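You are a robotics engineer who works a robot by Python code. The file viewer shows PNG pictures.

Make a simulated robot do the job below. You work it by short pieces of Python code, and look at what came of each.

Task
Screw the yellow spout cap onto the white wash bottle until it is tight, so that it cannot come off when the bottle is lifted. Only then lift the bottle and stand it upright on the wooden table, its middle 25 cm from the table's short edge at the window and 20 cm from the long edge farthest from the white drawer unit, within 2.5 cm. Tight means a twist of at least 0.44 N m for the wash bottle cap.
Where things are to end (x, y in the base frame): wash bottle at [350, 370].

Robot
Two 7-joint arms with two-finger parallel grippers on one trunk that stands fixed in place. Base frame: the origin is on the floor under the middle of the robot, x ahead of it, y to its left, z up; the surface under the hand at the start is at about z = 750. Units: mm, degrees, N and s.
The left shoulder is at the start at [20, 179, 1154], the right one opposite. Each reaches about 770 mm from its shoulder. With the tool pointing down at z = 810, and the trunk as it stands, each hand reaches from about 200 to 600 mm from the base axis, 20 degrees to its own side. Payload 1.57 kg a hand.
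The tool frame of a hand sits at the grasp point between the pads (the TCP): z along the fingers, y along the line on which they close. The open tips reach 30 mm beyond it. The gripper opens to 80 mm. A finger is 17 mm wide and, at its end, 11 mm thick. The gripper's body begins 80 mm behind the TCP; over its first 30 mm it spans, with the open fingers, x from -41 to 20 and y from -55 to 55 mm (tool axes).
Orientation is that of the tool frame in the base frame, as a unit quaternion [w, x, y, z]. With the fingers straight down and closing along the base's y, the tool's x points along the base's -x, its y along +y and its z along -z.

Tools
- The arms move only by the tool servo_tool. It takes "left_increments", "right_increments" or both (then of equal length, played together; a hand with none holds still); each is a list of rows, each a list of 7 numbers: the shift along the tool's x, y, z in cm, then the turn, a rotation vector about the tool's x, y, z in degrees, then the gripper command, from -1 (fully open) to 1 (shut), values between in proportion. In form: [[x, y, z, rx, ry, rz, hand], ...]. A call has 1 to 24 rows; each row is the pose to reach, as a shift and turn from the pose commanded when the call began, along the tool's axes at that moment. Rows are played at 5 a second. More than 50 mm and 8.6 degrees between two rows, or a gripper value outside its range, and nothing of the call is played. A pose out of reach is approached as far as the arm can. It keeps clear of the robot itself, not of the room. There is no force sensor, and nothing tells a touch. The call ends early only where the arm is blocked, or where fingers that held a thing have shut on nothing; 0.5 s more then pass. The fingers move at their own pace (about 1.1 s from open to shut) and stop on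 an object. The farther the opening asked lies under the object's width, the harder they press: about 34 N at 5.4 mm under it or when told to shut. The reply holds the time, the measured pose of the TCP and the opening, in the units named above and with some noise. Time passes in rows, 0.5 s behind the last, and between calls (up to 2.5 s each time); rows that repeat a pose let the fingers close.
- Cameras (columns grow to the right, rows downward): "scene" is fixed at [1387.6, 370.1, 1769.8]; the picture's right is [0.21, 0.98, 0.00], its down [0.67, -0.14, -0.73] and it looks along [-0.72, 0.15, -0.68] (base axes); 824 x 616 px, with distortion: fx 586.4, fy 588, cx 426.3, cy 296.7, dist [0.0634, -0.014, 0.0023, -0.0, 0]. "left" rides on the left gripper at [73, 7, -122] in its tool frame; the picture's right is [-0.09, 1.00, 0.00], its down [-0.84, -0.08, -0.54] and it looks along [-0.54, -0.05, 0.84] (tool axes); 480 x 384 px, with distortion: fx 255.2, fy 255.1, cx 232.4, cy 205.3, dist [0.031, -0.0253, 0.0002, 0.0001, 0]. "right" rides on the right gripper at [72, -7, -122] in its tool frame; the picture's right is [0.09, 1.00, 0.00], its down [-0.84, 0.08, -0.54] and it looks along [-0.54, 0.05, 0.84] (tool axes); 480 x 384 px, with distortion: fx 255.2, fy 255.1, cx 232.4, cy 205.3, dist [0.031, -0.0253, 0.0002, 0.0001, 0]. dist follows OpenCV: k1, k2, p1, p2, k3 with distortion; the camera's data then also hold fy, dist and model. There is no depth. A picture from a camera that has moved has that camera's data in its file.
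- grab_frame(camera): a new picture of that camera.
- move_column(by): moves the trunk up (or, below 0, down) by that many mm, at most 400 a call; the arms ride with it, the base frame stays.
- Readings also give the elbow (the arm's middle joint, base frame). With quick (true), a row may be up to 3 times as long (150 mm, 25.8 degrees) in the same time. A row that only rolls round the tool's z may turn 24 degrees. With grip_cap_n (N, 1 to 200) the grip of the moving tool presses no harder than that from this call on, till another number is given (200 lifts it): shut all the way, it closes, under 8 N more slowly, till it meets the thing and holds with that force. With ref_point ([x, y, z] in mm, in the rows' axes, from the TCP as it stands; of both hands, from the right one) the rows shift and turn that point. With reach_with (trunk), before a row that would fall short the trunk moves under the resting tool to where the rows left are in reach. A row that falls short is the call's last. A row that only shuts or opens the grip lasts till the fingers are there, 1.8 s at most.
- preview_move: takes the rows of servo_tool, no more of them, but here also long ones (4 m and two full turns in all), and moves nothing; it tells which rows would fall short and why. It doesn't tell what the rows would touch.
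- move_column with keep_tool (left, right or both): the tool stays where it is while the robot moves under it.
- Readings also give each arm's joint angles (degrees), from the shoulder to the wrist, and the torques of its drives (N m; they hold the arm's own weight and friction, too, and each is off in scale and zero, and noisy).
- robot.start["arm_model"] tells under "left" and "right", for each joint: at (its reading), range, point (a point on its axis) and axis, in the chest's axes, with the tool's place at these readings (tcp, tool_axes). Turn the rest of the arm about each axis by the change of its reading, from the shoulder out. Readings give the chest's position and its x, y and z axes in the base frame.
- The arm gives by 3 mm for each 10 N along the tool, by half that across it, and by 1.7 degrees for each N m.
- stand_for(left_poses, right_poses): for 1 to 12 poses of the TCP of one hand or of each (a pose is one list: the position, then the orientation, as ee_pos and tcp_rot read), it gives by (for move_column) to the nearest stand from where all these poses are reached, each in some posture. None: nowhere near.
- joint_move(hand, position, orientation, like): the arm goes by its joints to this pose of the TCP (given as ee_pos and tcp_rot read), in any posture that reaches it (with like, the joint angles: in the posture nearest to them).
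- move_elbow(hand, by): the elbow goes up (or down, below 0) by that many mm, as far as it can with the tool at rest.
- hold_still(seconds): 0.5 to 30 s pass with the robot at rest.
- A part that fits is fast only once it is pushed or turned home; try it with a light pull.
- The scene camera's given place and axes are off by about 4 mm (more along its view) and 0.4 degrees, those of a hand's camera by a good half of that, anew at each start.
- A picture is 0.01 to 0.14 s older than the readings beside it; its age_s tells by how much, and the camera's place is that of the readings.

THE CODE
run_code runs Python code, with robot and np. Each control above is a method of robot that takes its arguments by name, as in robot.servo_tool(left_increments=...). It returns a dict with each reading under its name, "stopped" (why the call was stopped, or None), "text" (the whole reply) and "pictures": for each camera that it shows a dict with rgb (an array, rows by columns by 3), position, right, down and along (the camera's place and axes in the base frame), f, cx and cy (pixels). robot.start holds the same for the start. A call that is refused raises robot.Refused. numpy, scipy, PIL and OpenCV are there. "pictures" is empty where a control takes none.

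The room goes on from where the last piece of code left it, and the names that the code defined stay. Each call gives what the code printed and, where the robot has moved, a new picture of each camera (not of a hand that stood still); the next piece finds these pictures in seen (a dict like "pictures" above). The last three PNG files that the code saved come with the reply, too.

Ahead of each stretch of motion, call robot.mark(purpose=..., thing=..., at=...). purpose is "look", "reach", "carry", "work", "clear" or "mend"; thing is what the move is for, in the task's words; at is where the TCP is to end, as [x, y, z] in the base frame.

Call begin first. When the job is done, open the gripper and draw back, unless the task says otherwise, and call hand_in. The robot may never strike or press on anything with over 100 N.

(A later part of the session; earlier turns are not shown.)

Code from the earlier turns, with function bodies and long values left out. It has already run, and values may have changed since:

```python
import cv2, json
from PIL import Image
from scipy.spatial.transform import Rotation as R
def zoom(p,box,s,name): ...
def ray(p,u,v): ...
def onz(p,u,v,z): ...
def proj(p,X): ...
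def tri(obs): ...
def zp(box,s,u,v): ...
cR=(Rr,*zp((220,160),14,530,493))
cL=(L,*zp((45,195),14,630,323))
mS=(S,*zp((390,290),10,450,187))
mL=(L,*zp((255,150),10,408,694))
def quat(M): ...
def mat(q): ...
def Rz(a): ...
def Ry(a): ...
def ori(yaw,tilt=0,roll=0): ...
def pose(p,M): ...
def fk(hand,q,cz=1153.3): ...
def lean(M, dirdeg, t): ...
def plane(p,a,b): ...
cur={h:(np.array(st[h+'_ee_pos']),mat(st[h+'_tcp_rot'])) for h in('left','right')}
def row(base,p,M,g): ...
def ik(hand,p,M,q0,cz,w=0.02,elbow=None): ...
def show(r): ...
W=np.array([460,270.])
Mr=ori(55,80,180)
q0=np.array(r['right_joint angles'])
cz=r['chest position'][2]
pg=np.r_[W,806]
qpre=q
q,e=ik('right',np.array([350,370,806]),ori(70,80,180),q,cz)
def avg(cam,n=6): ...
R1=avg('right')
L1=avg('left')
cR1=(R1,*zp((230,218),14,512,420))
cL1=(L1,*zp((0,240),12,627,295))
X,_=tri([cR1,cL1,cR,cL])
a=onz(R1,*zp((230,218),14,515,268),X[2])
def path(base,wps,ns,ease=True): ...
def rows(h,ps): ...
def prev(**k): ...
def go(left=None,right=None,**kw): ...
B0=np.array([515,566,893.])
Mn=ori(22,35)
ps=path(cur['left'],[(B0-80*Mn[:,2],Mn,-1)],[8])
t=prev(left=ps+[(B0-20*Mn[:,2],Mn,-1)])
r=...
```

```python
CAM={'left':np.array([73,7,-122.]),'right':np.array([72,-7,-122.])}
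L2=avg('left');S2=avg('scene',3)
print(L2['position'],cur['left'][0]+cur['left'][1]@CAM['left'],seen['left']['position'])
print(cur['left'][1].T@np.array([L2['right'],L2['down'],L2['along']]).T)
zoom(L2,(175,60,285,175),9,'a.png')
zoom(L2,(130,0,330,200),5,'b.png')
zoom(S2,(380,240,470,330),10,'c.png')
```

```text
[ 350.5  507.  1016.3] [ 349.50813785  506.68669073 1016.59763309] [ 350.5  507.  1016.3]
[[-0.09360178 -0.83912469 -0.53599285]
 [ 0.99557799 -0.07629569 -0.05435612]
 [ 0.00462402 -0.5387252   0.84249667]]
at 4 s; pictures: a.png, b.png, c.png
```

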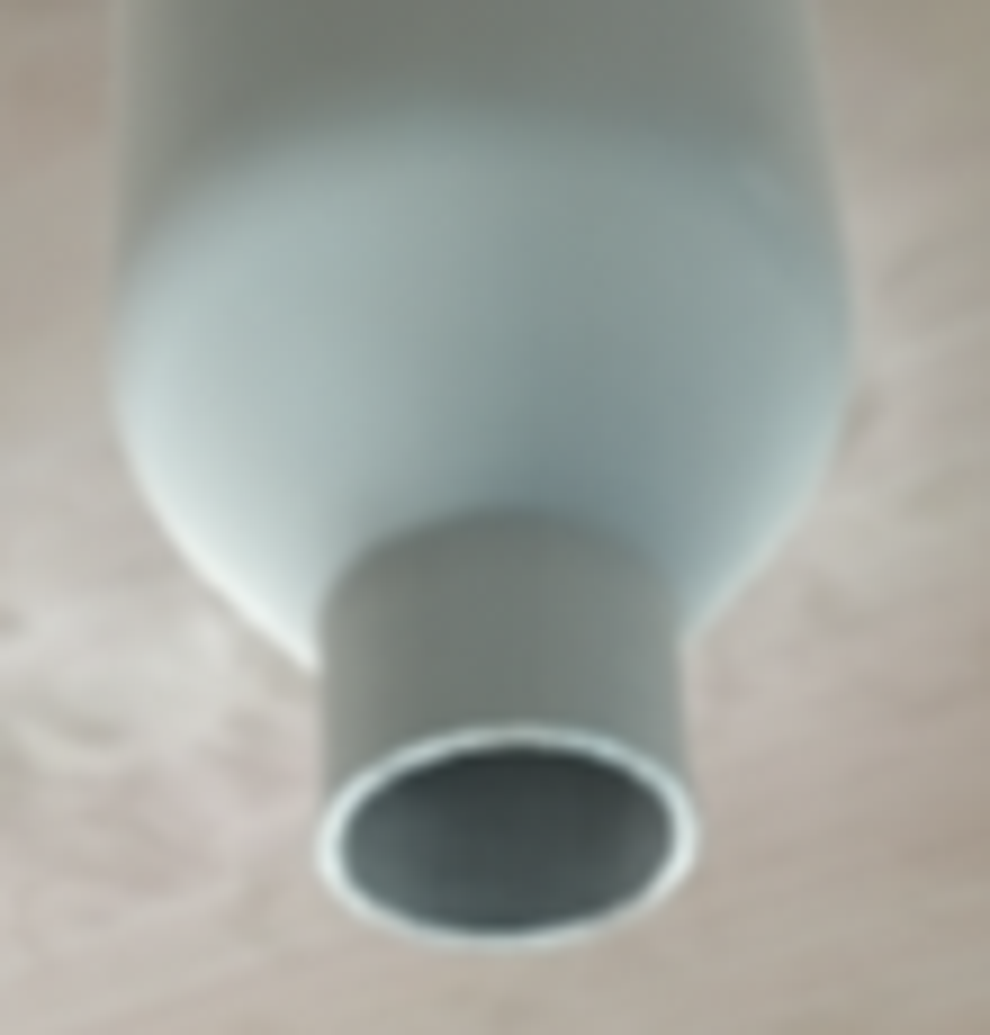

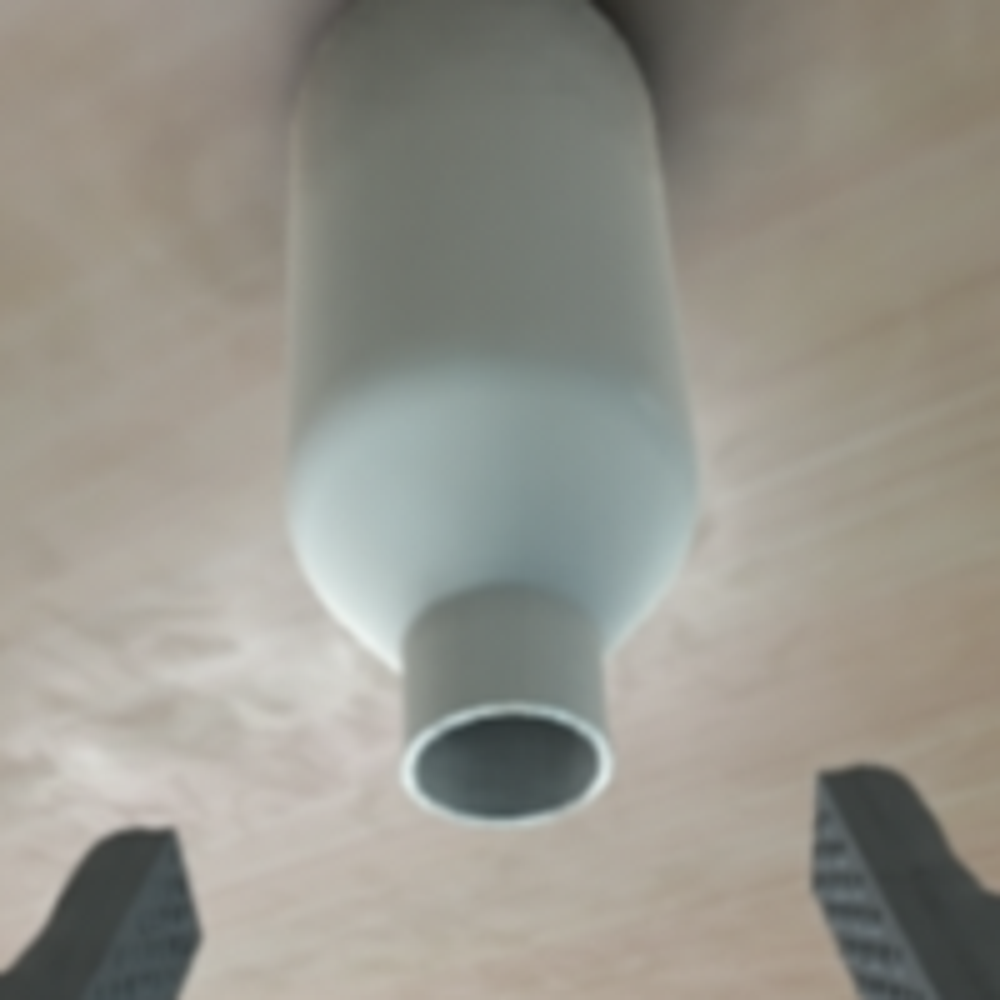

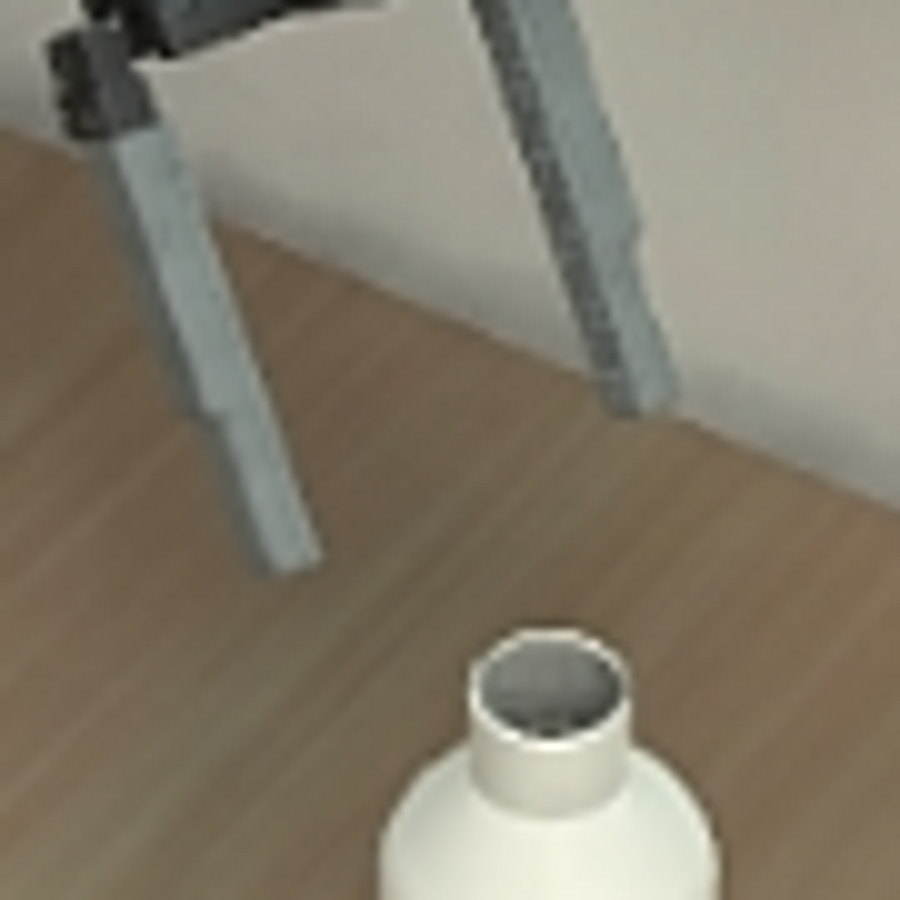

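```python
mL2=(L2,*zp((175,60),9,508,840))
Xm,_=tri([mL,mL2]);print(Xm,_,tri([mS,mL,mL2]),tri([mS,mL2]))
for z in(896,898,900,902):
    a=onz(L2,*zp((175,60),9,317,852),z);b=onz(L2,*zp((175,60),9,698,828),z);print(z,((a+b)/2).round(1),np.linalg.norm(a-b))
def az(p,u,v):
    o,d=ray(p,u,v);return np.degrees(np.arctan2(d[1],d[0]))
a1=az(L2,*zp((130,0),5,290,300));a2=az(L2,*zp((130,0),5,678,300));dist=np.linalg.norm((Xm-L2['position'])[:2])
print('body az',a1,a2,'diam',2*dist*np.sin(np.radians(abs(a1-a2)/2)),dist)
# neck base height
o,d=ray(L2,*zp((175,60),9,503,510));print('neck base z',o[2]+d[2]*(dist-16.5)/np.hypot(d[0],d[1]))
o,d=ray(L2,*zp((175,60),9,480,110));print('shoulder z',o[2]+d[2]*(dist-36)/np.hypot(d[0],d[1]))
# fingertips in tool frame
def toolcam(h,p,M):
    c=dict(p);c['position']=CAM[h].copy()
    for k in('right','down','along'):c[k]=M.T@p[k]
    return c
TL=toolcam('left',L2,mat(r['left_tcp_rot']))
print([TL[k].round(4) for k in('right','down','along')])
for uv in[(173,830),(200,937),(820,775),(813,888)]:
    print(uv,onz(TL,*zp((130,0),5,*uv),30).round(1))
p,M=cur['left']
print((proj(S2,[p+M@np.array(x) for x in[(-8.5,-40,30),(8.5,-40,30),(-8.5,40,30),(8.5,40,30)]])+.5-[380,240])*10)
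```

```text
[519.  565.4 895.5] [0.4, 0.4] (array([514.8, 566.7, 900.3]), [5.6, 2.2, 3.6]) (array([514.3, 567.8, 900.1]), [4.6, 4.6])
896 [518.5 564.7 896. ] 34.87770410732969
898 [515.7 563.8 898. ] 34.297858652511245
900 [512.9 562.8 900. ] 33.71801319769284
902 [510.1 561.9 902. ] 33.13816774287432
body az 7.072165342279174 31.14508279886037 diam 74.3771887089493 178.33342367598956
neck base z 872.1209633051305
shoulder z 846.6686772259378
[array([-9.280e-02,  9.957e-01, -4.000e-04]), array([-0.8373, -0.0781, -0.5412]), array([-0.5389, -0.0499,  0.8409])]
(173, 830) [  9.9 -42.9  30. ]
(200, 937) [ -5.7 -43.   30. ]
(820, 775) [ 9.7 39.6 30. ]
(813, 888) [-6.  39.3 30. ]
[[305.53895018 580.2954873 ]
 [270.56203248 576.67179129]
 [621.20950071 437.0523866 ]
 [583.37232195 435.22626354]]
at 4 s; pictures: none, as the robot has not moved
```

```python
B0=np.array([518.5,566.3,890.])
pg=B0-20*Mn[:,2]
ps=path(cur['left'],[(pg,Mn,-0.4)],[4])+[(pg,Mn,1)]
robot.mark(purpose='reach',thing='white wash bottle',at=[float(x) for x in pg])
r=go(left=ps,grip_cap_n=25)
```

```text
stopped: None t 7.1 chest [-0.6, -0.2, 1004.0]
left [508.0, 561.4, 905.8] dp [ 0.1 -0.6 -0.6] drot [-0.02  0.13 -0.12] w 33.6 
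   q [105.2, 12.3, 95.9, 60.8, 100.7, 68.0, 124.2] tau [14.24, -1.15, -4.89, -1.8, 0.46, -0.1, -0.06] elb [290.9, 272.3, 1073.3]
right [397.3, 48.8, 914.9] dp [-0.5  0.6 -0.3] drot [0. 0. 0.] w 79.7 
   q [111.5, 9.5, -95.1, 82.8, -68.8, 91.3, -107.4] tau [13.11, 1.89, 6.36, -1.69, 0.16, -0.09, -0.11] elb [293.3, -199.0, 1108.6]
at 7 s; pictures: scene, left
```

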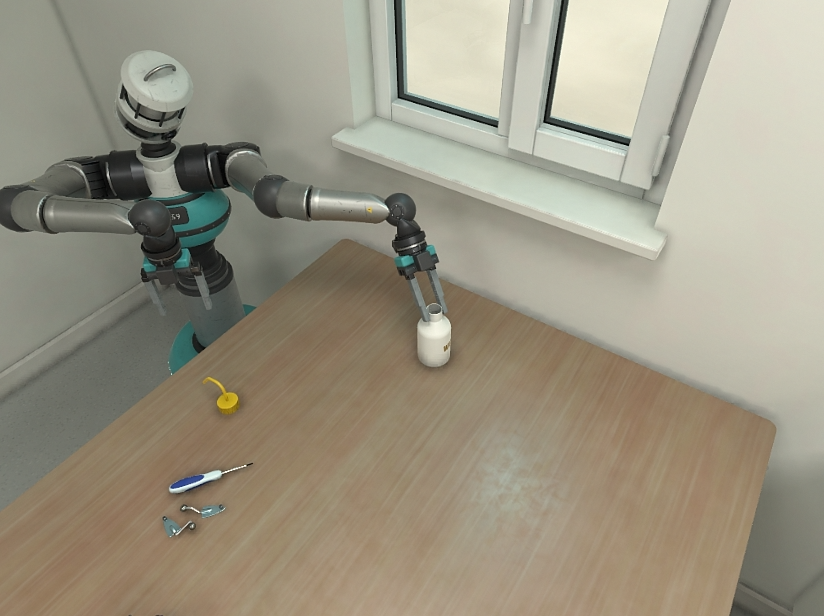

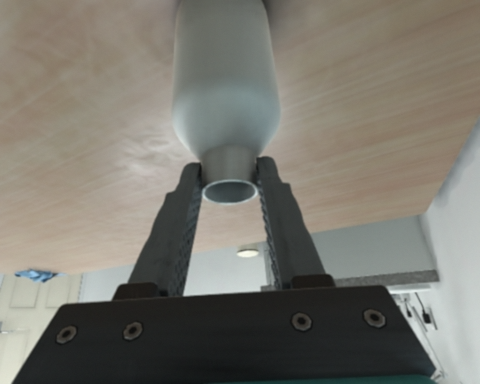

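```python
L3=avg('left')
Gr=np.r_[W,806.]
pp=Gr-110*Mr[:,2]
robot.mark(purpose='reach',thing='white wash bottle',at=[float(x) for x in pp])
r=robot.joint_move(hand='right',position=[float(x) for x in pp],orientation=quat(Mr),like=[float(x) for x in qpre])
cur['right']=(pp,Mr);show(r)
def drag(yaw1,n=16):
    out=[]
    for i in range(1,n+1):
        s=i/n;s=0.25*s+0.75*(0.5-0.5*np.cos(np.pi*s))
        M=ori(22+(yaw1-22)*s,35);b=B0+(np.r_[W,889.7]-B0)*s
        out.append((b-20*M[:,2],M,1))
    return out
for y in(22,0,-25): print(y,prev(left=drag(y)))
```

```text
stopped: None t 10.7 chest [-0.3, 0.7, 1004.0]
left [507.9, 561.5, 905.8] dp [ 0.  -0.5 -0.6] drot [-0.05  0.14 -0.23] w 33.5 
   q [105.1, 12.3, 96.1, 60.9, 100.8, 68.0, 124.0] tau [13.79, -1.46, -5.1, -1.83, 0.36, -0.18, -0.05] elb [290.6, 269.6, 1073.6]
right [398.1, 181.3, 826.2] dp [0.2 0.  1.1] drot [ 0.23 -0.13 -0.15] w 79.7 
   q [70.8, 20.5, -100.0, 114.3, -16.4, -41.4, -90.6] tau [10.79, 0.37, 7.29, 2.23, -0.53, -0.2, -0.06] elb [286.9, -254.0, 908.5]
22 left hand would fall short: row 13, 14, 15, 16 (row 13: the arm would meet the robot's body; short by 22.0 mm and 0.0 degrees; another posture of the arm reaches the last pose; with reach_with the robot looks for a place from which the rows are in reach)
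0 left hand would fall short: row 14, 15, 16 (row 14: the arm would meet the robot's body; short by 4.0 mm and 0.0 degrees; another posture of the arm reaches the last pose; with reach_with the robot looks for a place from which the rows are in reach)
-25 every row is in reach
at 11 s; pictures: scene, right
```

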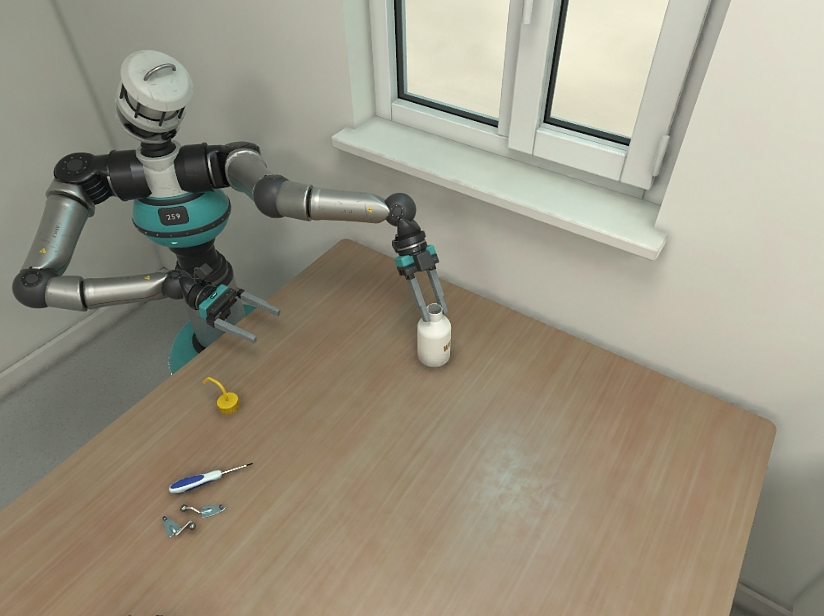

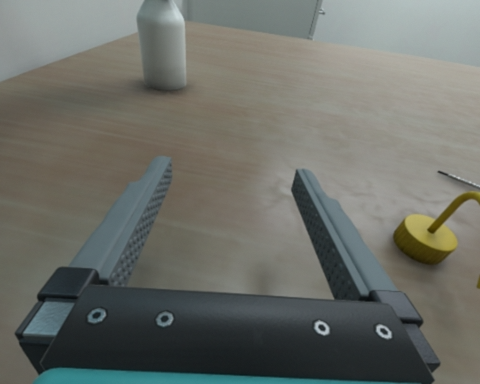

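```python
R2=avg('right')
C=np.array([563.5,111,768.5])
d=drag(-35)
base=[d[3],d[7],d[11],d[-1]]
seq=base+[(np.r_[W,965]+[0,5,0],ori(-50,20),-1),(np.r_[C[:2],870],ori(-100),-1),(np.r_[C[:2],783],ori(-100),-1),(np.r_[C[:2],850],ori(-100),-1),(np.r_[W,960],ori(-60),-1),(np.r_[W,920],ori(-60),-1)]
print(prev(left=seq))
for y in(-30,-10,10,30,50):
    print(y,prev(left=seq+[(np.r_[W,920],ori(y),-1)]))
for y in(-270,-290,-310,-330):
    print(y,prev(left=seq+[(np.r_[W,920],ori(-160),-1),(np.r_[W,920],ori(-250),-1),(np.r_[W,920],ori(y),-1)]))
q=np.array(r['left_joint angles'])
for p,M,g in seq:
    q,e=ik('left',p,M,q,1004);print(q.round(),round(e,1),fk('left',q,1004)[2][3].round())
zoom(R2,(385,185,480,295),9,'a.png')
```

```text
every row is in reach
-30 every row is in reach
-10 every row is in reach
10 every row is in reach
30 every row is in reach
50 left hand would fall short: row 11 (row 11: the arm would meet the robot's body; short by 0.0 mm and 14.0 degrees; another posture of the arm reaches the last pose; with reach_with the robot looks for a place from which the rows are in reach)
-270 left hand would fall short: row 11, 12, 13 (row 11: the arm would meet the robot's body; short by 0.0 mm and 166.0 degrees; another posture of the arm reaches the last pose; with reach_with the robot looks for a place from which the rows are in reach)
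-290 left hand would fall short: row 11, 12, 13 (row 11: the arm would meet the robot's body; short by 0.0 mm and 166.0 degrees; another posture of the arm reaches the last pose; with reach_with the robot looks for a place from which the rows are in reach)
-310 left hand would fall short: row 11, 12, 13 (row 11: the arm would meet the robot's body; short by 0.0 mm and 166.0 degrees; another posture of the arm reaches the last pose; with reach_with the robot looks for a place from which the rows are in reach)
-330 left hand would fall short: row 11, 12, 13 (row 11: the arm would meet the robot's body; short by 0.0 mm and 166.0 degrees; another posture of the arm reaches the last pose; with reach_with the robot looks for a place from which the rows are in reach)
[108.   5.  98.  75. 103.  73. 108.] 0.0 [ 295.  231. 1088.]
[112.  -7. 101.  92. 104.  82.  87.] 0.0 [ 294.  172. 1107.]
[114. -17. 103. 103. 102.  91.  71.] 0.0 [ 283.  118. 1116.]
[116. -23. 106. 107. 100.  94.  64.] 0.0 [ 273.   90. 1120.]
[118. -21.  98.  85.  83. 102.  69.] 0.0 [ 272.  102. 1131.]
[100. -23.  99.  33.  81.  95.  70.] 0.0 [ 296.   92. 1050.]
[ 98. -23. 121.  38.  63.  80.  70.] 0.1 [ 297.   88. 1029.]
[104. -22. 120.  35.  62.  87.  71.] 0.0 [ 294.   93. 1060.]
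[123. -23. 110.  75.  60.  92.  73.] 0.0 [ 260.   90. 1146.]
[123. -23. 118.  80.  58.  84.  73.] 0.0 [ 260.   88. 1144.]
at 11 s; pictures: scene, a.png
```

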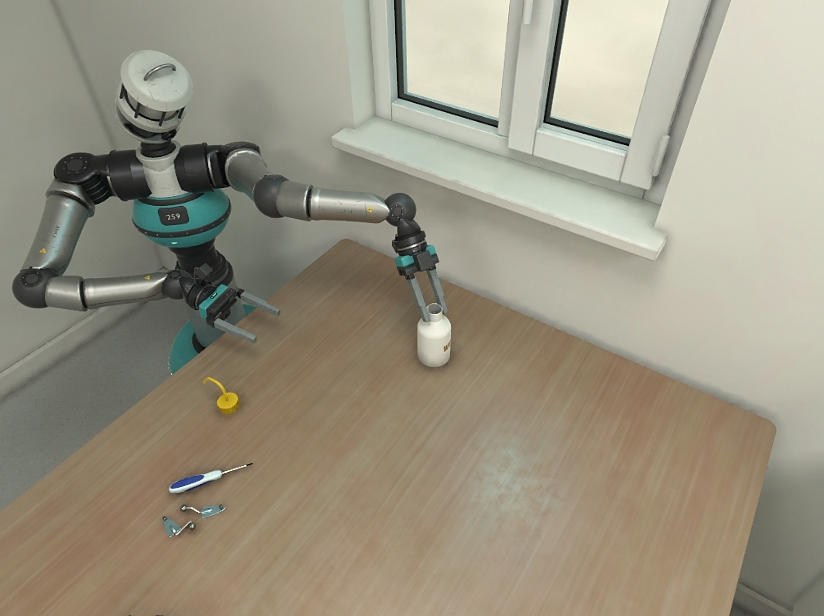

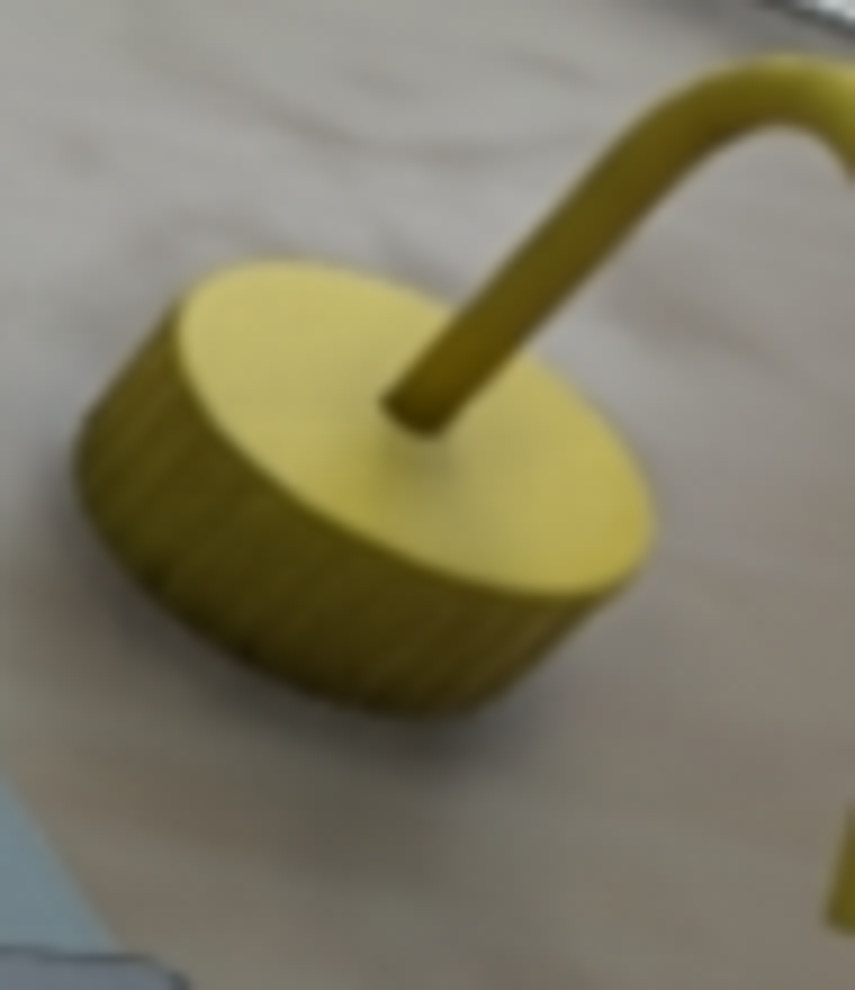

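```python
d=drag(-35,18)
t=prev(left=d);print(t)
if 'every row' in t:
    robot.mark(purpose='work',thing='white wash bottle',at=[float(x) for x in d[-1][0]])
    r=go(left=d)
```

```text
every row is in reach
stopped: None t 14.7 chest [-0.1, -1.3, 1002.8]
left [451.3, 275.8, 906.0] dp [ 0.7 -0.8 -0.1] drot [-0.24 -0.21  0.01] w 33.7 
   q [118.9, -22.3, 108.9, 107.2, 98.3, 91.0, 63.8] tau [11.8, 0.76, -4.46, -1.8, 0.15, 0.38, -0.09] elb [269.5, 94.3, 1128.2]
right [398.0, 181.3, 826.7] dp [0.1 0.  1.6] drot [ 0.12 -0.02 -0.1 ] w 79.7 
   q [70.9, 20.5, -99.9, 114.4, -16.2, -41.5, -90.6] tau [11.64, 0.06, 7.01, 1.98, -0.47, -0.08, -0.11] elb [285.5, -255.7, 904.7]
at 15 s; pictures: scene, left
```

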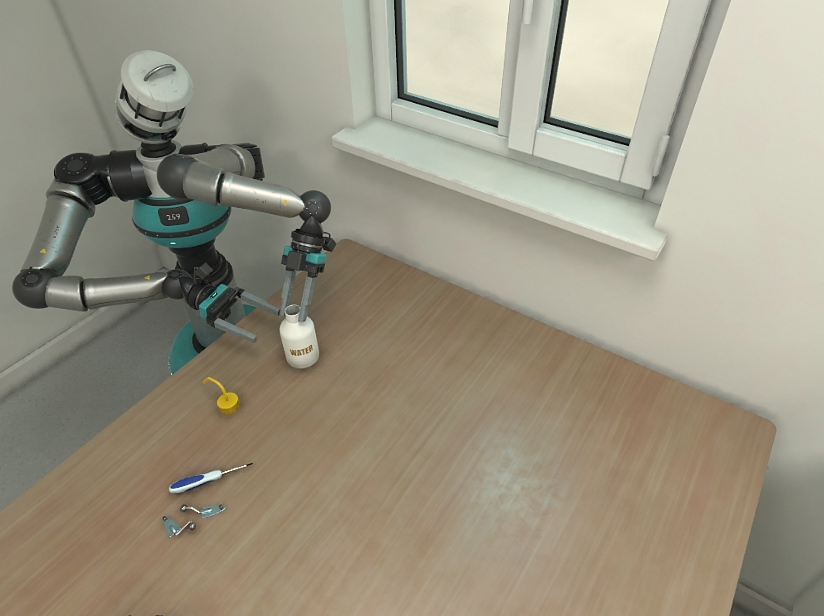

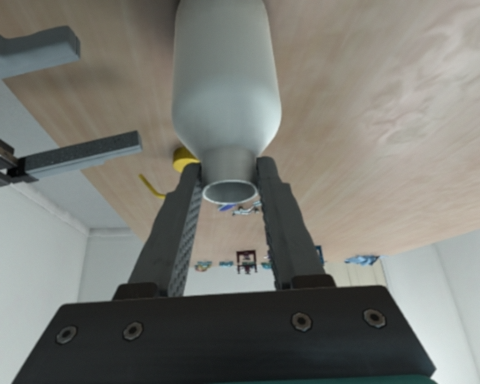

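```python
R3=avg('right');L4=avg('left');S4=avg('scene',3)
zoom(R3,(130,0,340,220),5,'a.png')
zoom(S4,(200,240,350,390),7,'b.png')
a=np.hstack([L3['rgb'][0:220,150:310],L4['rgb'][0:220,150:310]]);Image.fromarray(a).resize((1280,880),Image.BICUBIC).save('c.png')
TR=toolcam('right',R3,mat(r['right_tcp_rot']));print([TR[k].round(4) for k in('right','down','along')])
```

```text
[array([ 0.0904,  0.9959, -0.0011]), array([-0.8374,  0.0755, -0.5415]), array([-0.5392,  0.05  ,  0.8407])]
at 15 s; pictures: a.png, b.png, c.png
```

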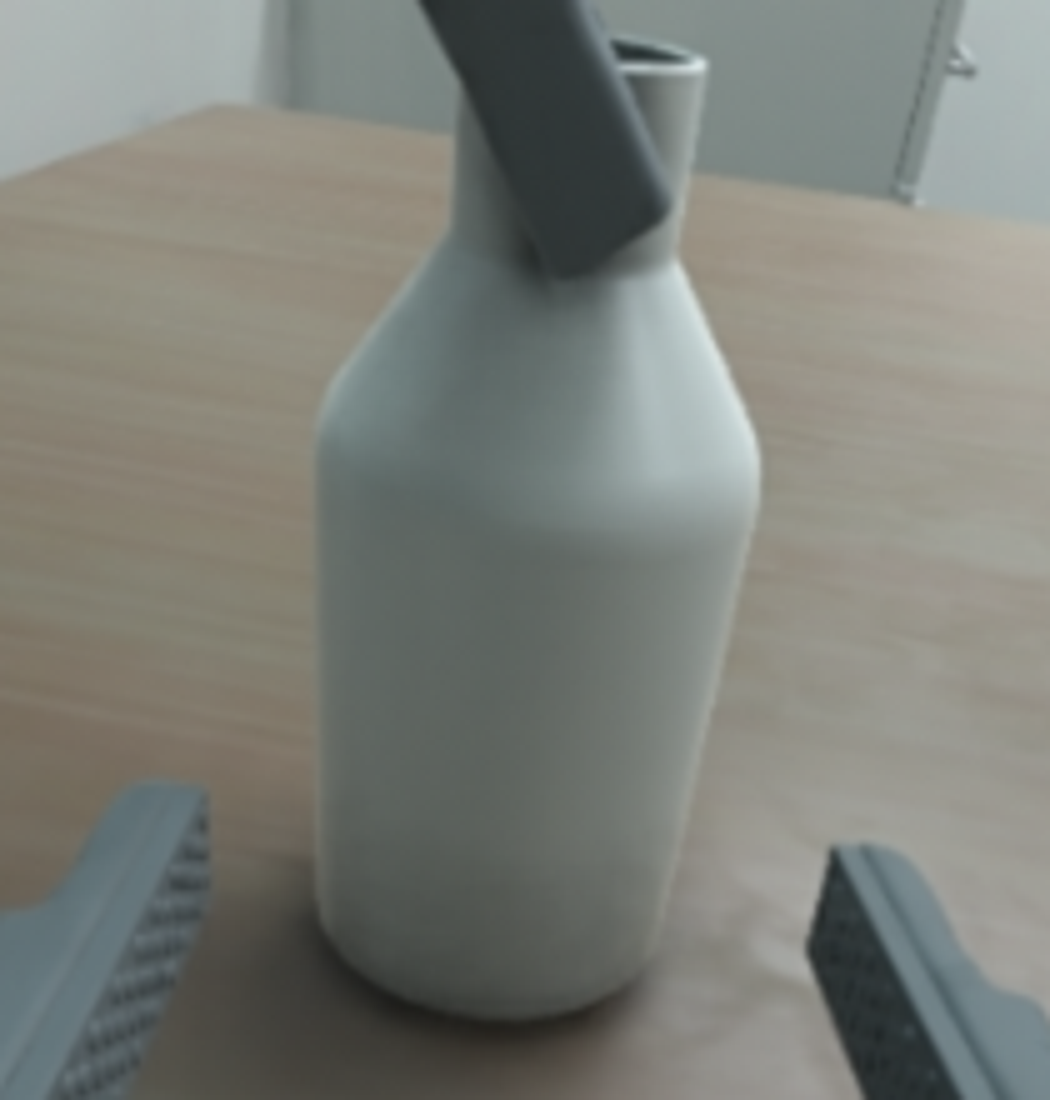

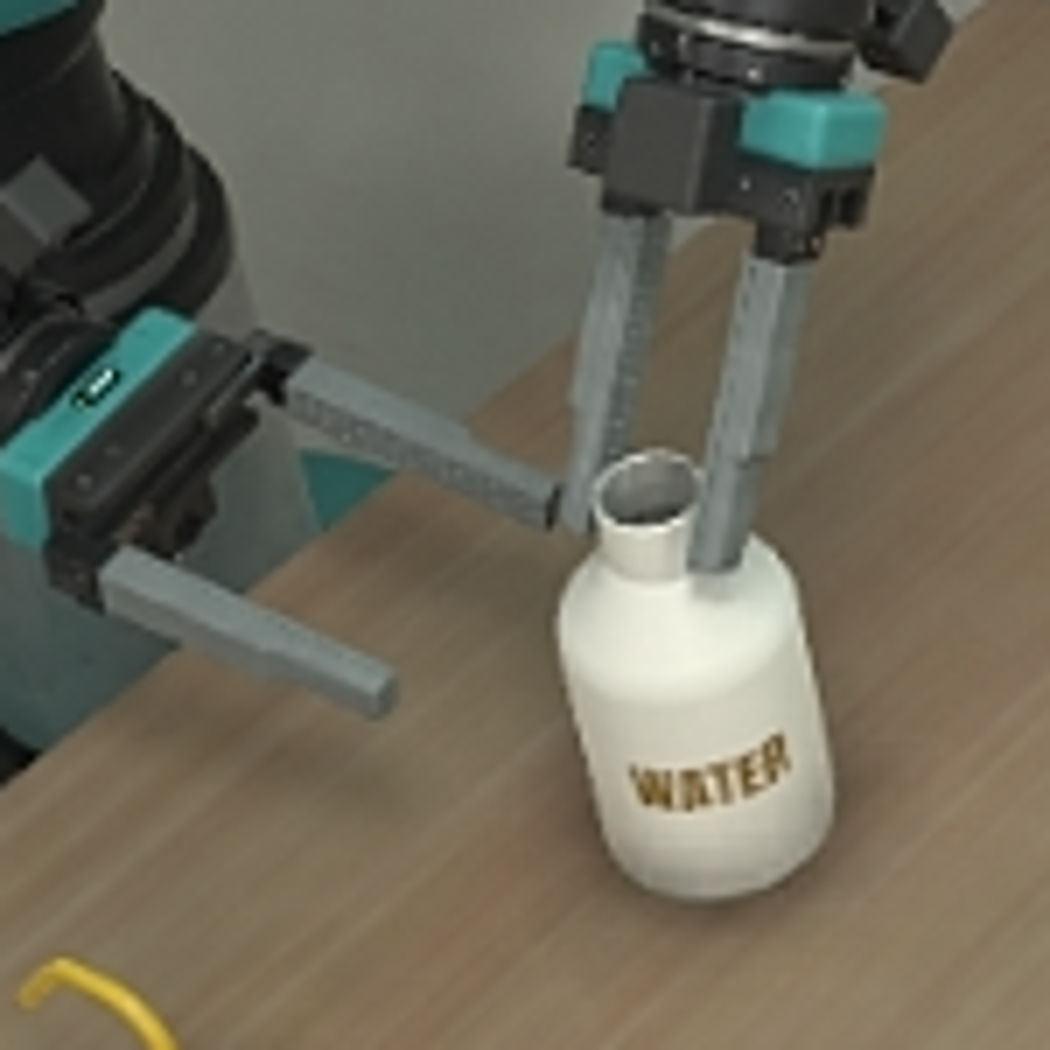

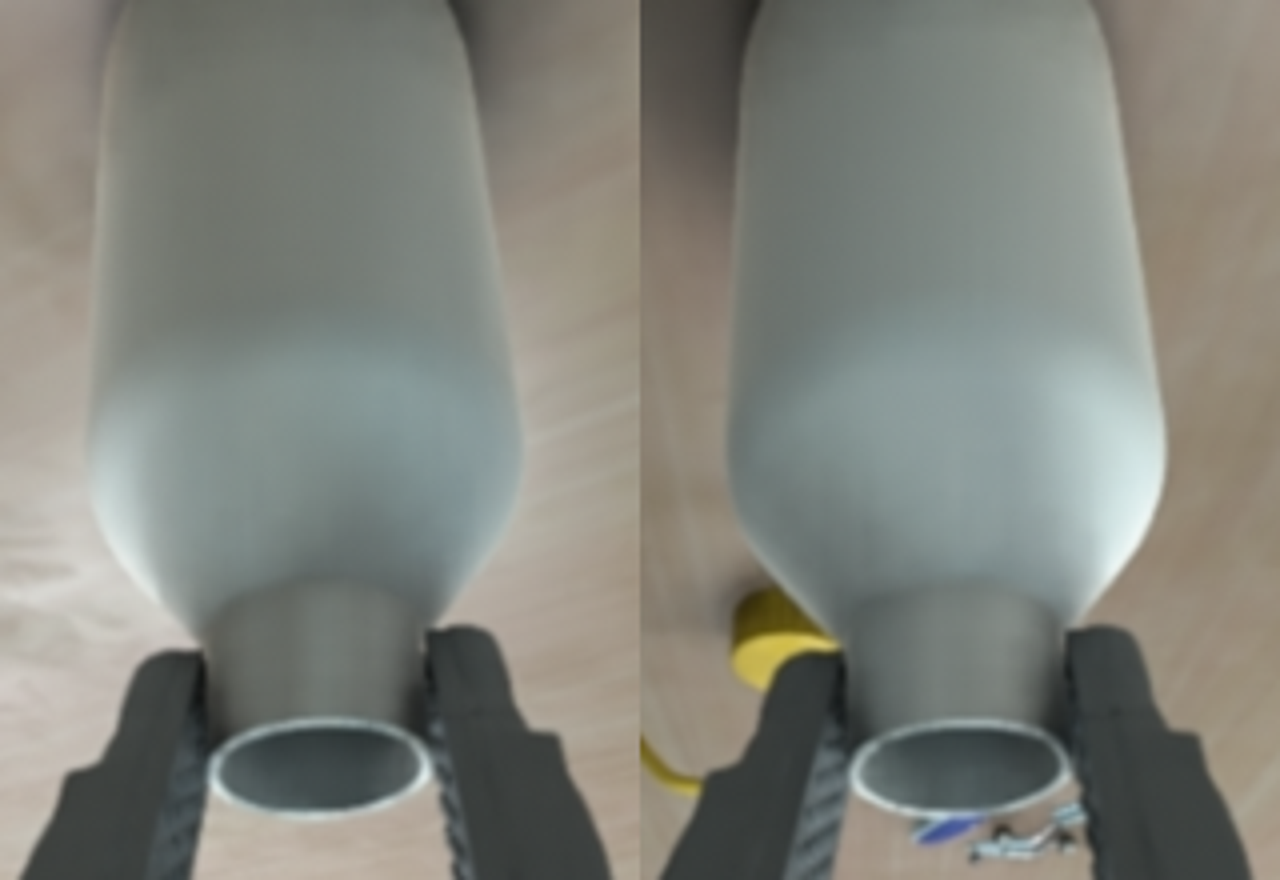

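```python
z5=lambda u,v:zp((130,0),5,u,v)
for uv in[(207,790),(212,885),(833,847),(807,945)]:
    print(uv,onz(TR,*z5(*uv),30).round(1))
def wcam(T,p,M,off=(0,0,0)):
    c=dict(T);c['position']=p+M@(T['position']+np.array(off))
    for k in('right','down','along'):c[k]=M@T[k]
    return c
Rc=wcam(TR,*cur['right'])
def cyl(c,l,rr,rad):
    a1=az(c,*l);a2=az(c,*rr);dd=rad/np.sin(np.radians(abs(a1-a2)/2));a=np.radians((a1+a2)/2)
    return c['position'][:2]+dd*np.array([np.cos(a),np.sin(a)])
fw=np.array([np.cos(np.radians(55)),np.sin(np.radians(55))]);yy=Mr[:2,1]
for l,rr,rad in[((316,550),(750,550),37),((316,700),(716,700),37),((315,850),(681,850),37),((455,150),(692,150),17.3)]:
    c=cyl(Rc,z5(*l),z5(*rr),rad);print(c.round(1),'fw',np.dot(c-W,fw).round(1),'y',np.dot(c-W,yy).round(1))
o,dd=ray(Rc,*z5(490,1020));dist=np.linalg.norm(W-o[:2]);print('base z',o[2]+dd[2]*(dist-35)/np.hypot(dd[0],dd[1]))
o,dd=ray(Rc,*z5(707,62));print('mouth z',o[2]+dd[2]*(dist-1)/np.hypot(dd[0],dd[1]))
p,M=cur['left']
print('left tip corners',[(p+M@np.array(x)).round(1) for x in[(8.5,-27,30),(-8.5,-27,30)]],(proj(Rc,[p+M@np.array(x) for x in[(8.5,-27,30),(-8.5,-27,30)]])+.5-[130,0])*5)
Lc=wcam(TL,*cur['left']);p,M=cur['right']
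print('right tips in left cam',proj(Lc,[p+M@np.array(x) for x in[(8.5,-40,30),(-8.5,-40,30),(8.5,40,30),(-8.5,40,30),(8.5,-51,30)]]))
zoom(L4,(0,0,200,200),5,'a.png')
```

```text
(207, 790) [  6.8 -39.8  30. ]
(212, 885) [ -6.6 -39.7  30. ]
(833, 847) [ 6.2 40.6 30. ]
(807, 945) [-8.4 40.3 30. ]
[463.  273.1] fw 4.3 y 0.7
[462.2 272.6] fw 3.4 y 0.3
[461.2 272.2] fw 2.5 y -0.3
[467.4 278.4] fw 11.2 y 1.3
base z 752.2566360477709
mouth z 897.5263155432967
left tip corners [array([443.5, 248.6, 876.6]), array([454.9, 240.6, 886.4])] [[552.26206063 271.32341541]
 [671.78219795 194.09246031]]
right tips in left cam [[ 88.34201943  65.85106053]
 [ 88.04856301  46.54517924]
 [143.43859417 146.91672559]
 [141.61284786 131.5286762 ]
 [ 76.35377512  48.10498326]]
at 15 s; pictures: a.png
```

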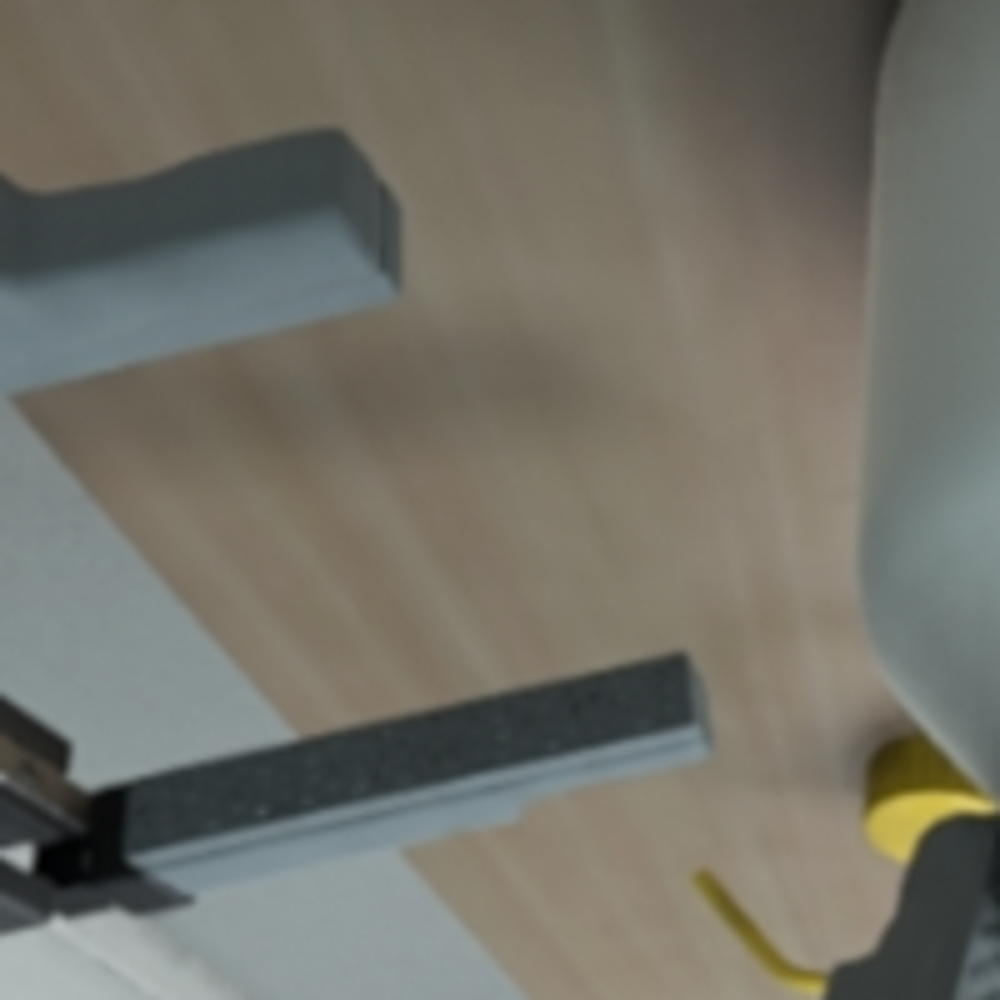

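```python
cR2=(R2,*zp((385,185),9,413,412));print(tri([cR1,cL1,cR,cL,cR2]))
C=np.array([563.5,111,768.5])
pL,ML=cur['left']
Mc=ori(-100)
lp=[(pL,ML,-0.6)]+path(cur['left'],[(np.array([455,272,962]),ori(-42,26),-0.6),(np.array([535,155,935]),ori(-85,4),-0.6),(np.r_[C[:2],862],Mc,-0.6)],[4,7,5],ease=False)
rp=[(*cur['right'],-1)]+path(cur['right'],[(Gr,Mr,-1)],[9])+[(Gr,Mr,-1)]+[(Gr,Mr,1)]*6
print(len(lp),len(rp))
t=prev(left=lp+[(np.r_[C[:2],783],Mc,-0.6)],right=rp+[rp[-1]]);print(t)
if 'short' not in t:
    robot.mark(purpose='reach',thing='yellow spout cap',at=[float(x) for x in lp[-1][0]])
    r=go(left=lp,right=rp,grip_cap_n=200)
```

```text
(array([563. , 111.9, 768.5]), [1.2, 1.8, 1.6, 1.3, 3.8])
17 17
every row is in reach
stopped: None t 19.5 chest [-0.0, -1.2, 1002.3]
left [563.2, 109.5, 862.3] dp [-0.3 -1.5  0.3] drot [-0.   -0.   -0.18] w 63.2 
   q [107.1, -20.0, 128.0, 33.4, 54.7, 87.2, 73.2] tau [16.41, 1.9, -3.18, -2.8, 0.06, 0.02, 0.0] elb [294.8, 101.3, 1070.9]
right [458.7, 269.1, 806.2] dp [-1.3 -0.9  0.2] drot [ 0.16 -0.09 -0.07] w 73.2 
   q [69.4, 1.8, -97.3, 83.8, -16.6, -29.6, -88.1] tau [12.77, -1.65, 7.0, 1.32, -0.38, -0.05, -0.09] elb [292.4, -160.5, 897.5]
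at 19 s; pictures: scene, right, left
```

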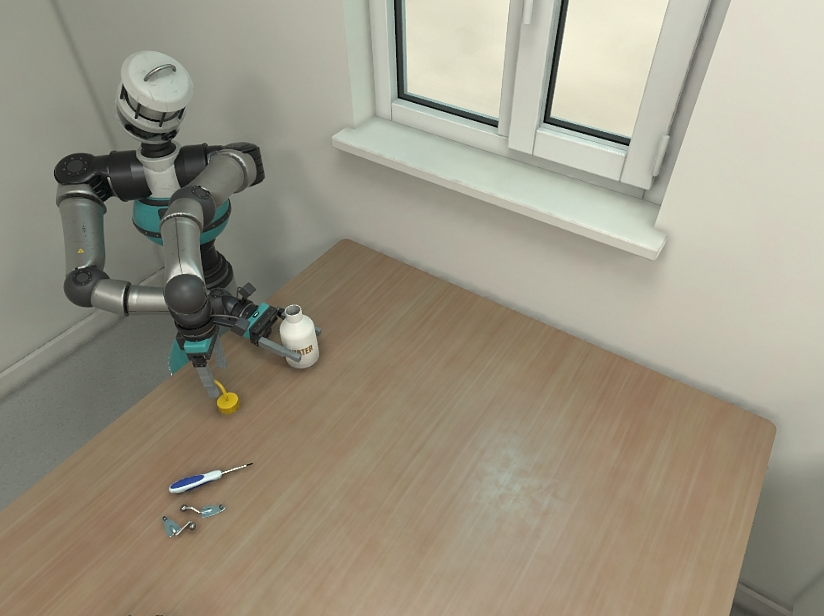

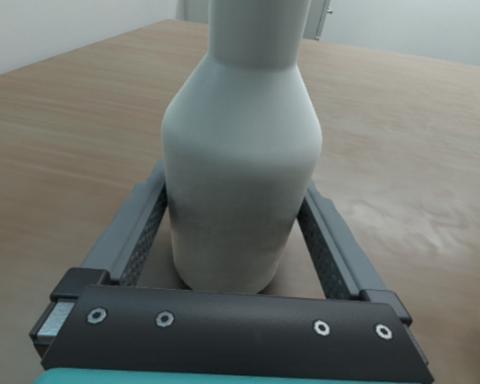

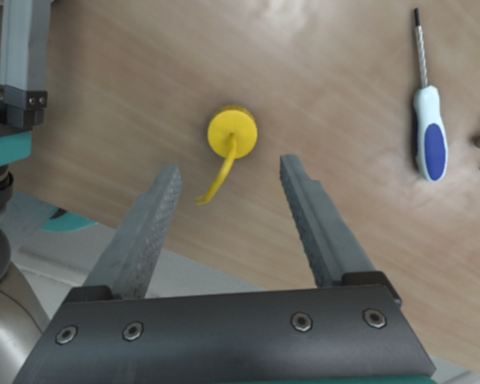

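```python
L5=avg('left');S5=avg('scene',3);R5=avg('right')
zoom(L5,(150,90,310,220),7,'a.png')
zoom(S5,(240,280,350,390),9,'b.png')
Lc=wcam(TL,*cur['left'])
th=np.linspace(0,2*np.pi,48)
def circ(c,rad): return np.array(c)+rad*np.c_[np.cos(th),np.sin(th),0*th]
def over(p,cam,box,s,name,sets):
    im=np.array(Image.fromarray(p['rgb']).crop(box).resize((int((box[2]-box[0])*s),int((box[3]-box[1])*s)),Image.BICUBIC))
    for X,col in sets:
        for u,v in (proj(cam,X)+.5-np.array(box[:2]))*s: cv2.circle(im,(int(u),int(v)),2,col,-1)
    Image.fromarray(im).save(name)
p,M=cur['left']
tips=[p+M@np.array([x,y,z]) for x in(-8.5,8.5) for y in(-31.6,31.6) for z in(30,20,10,0,-10,-20)]
over(L5,Lc,(150,90,310,220),7,'c.png',[(circ(C,20.8),(255,0,0)),(circ(C-[0,0,18.5],20.8),(0,0,255)),(tips,(0,255,0))])
```

```text
at 19 s; pictures: a.png, b.png, c.png
```

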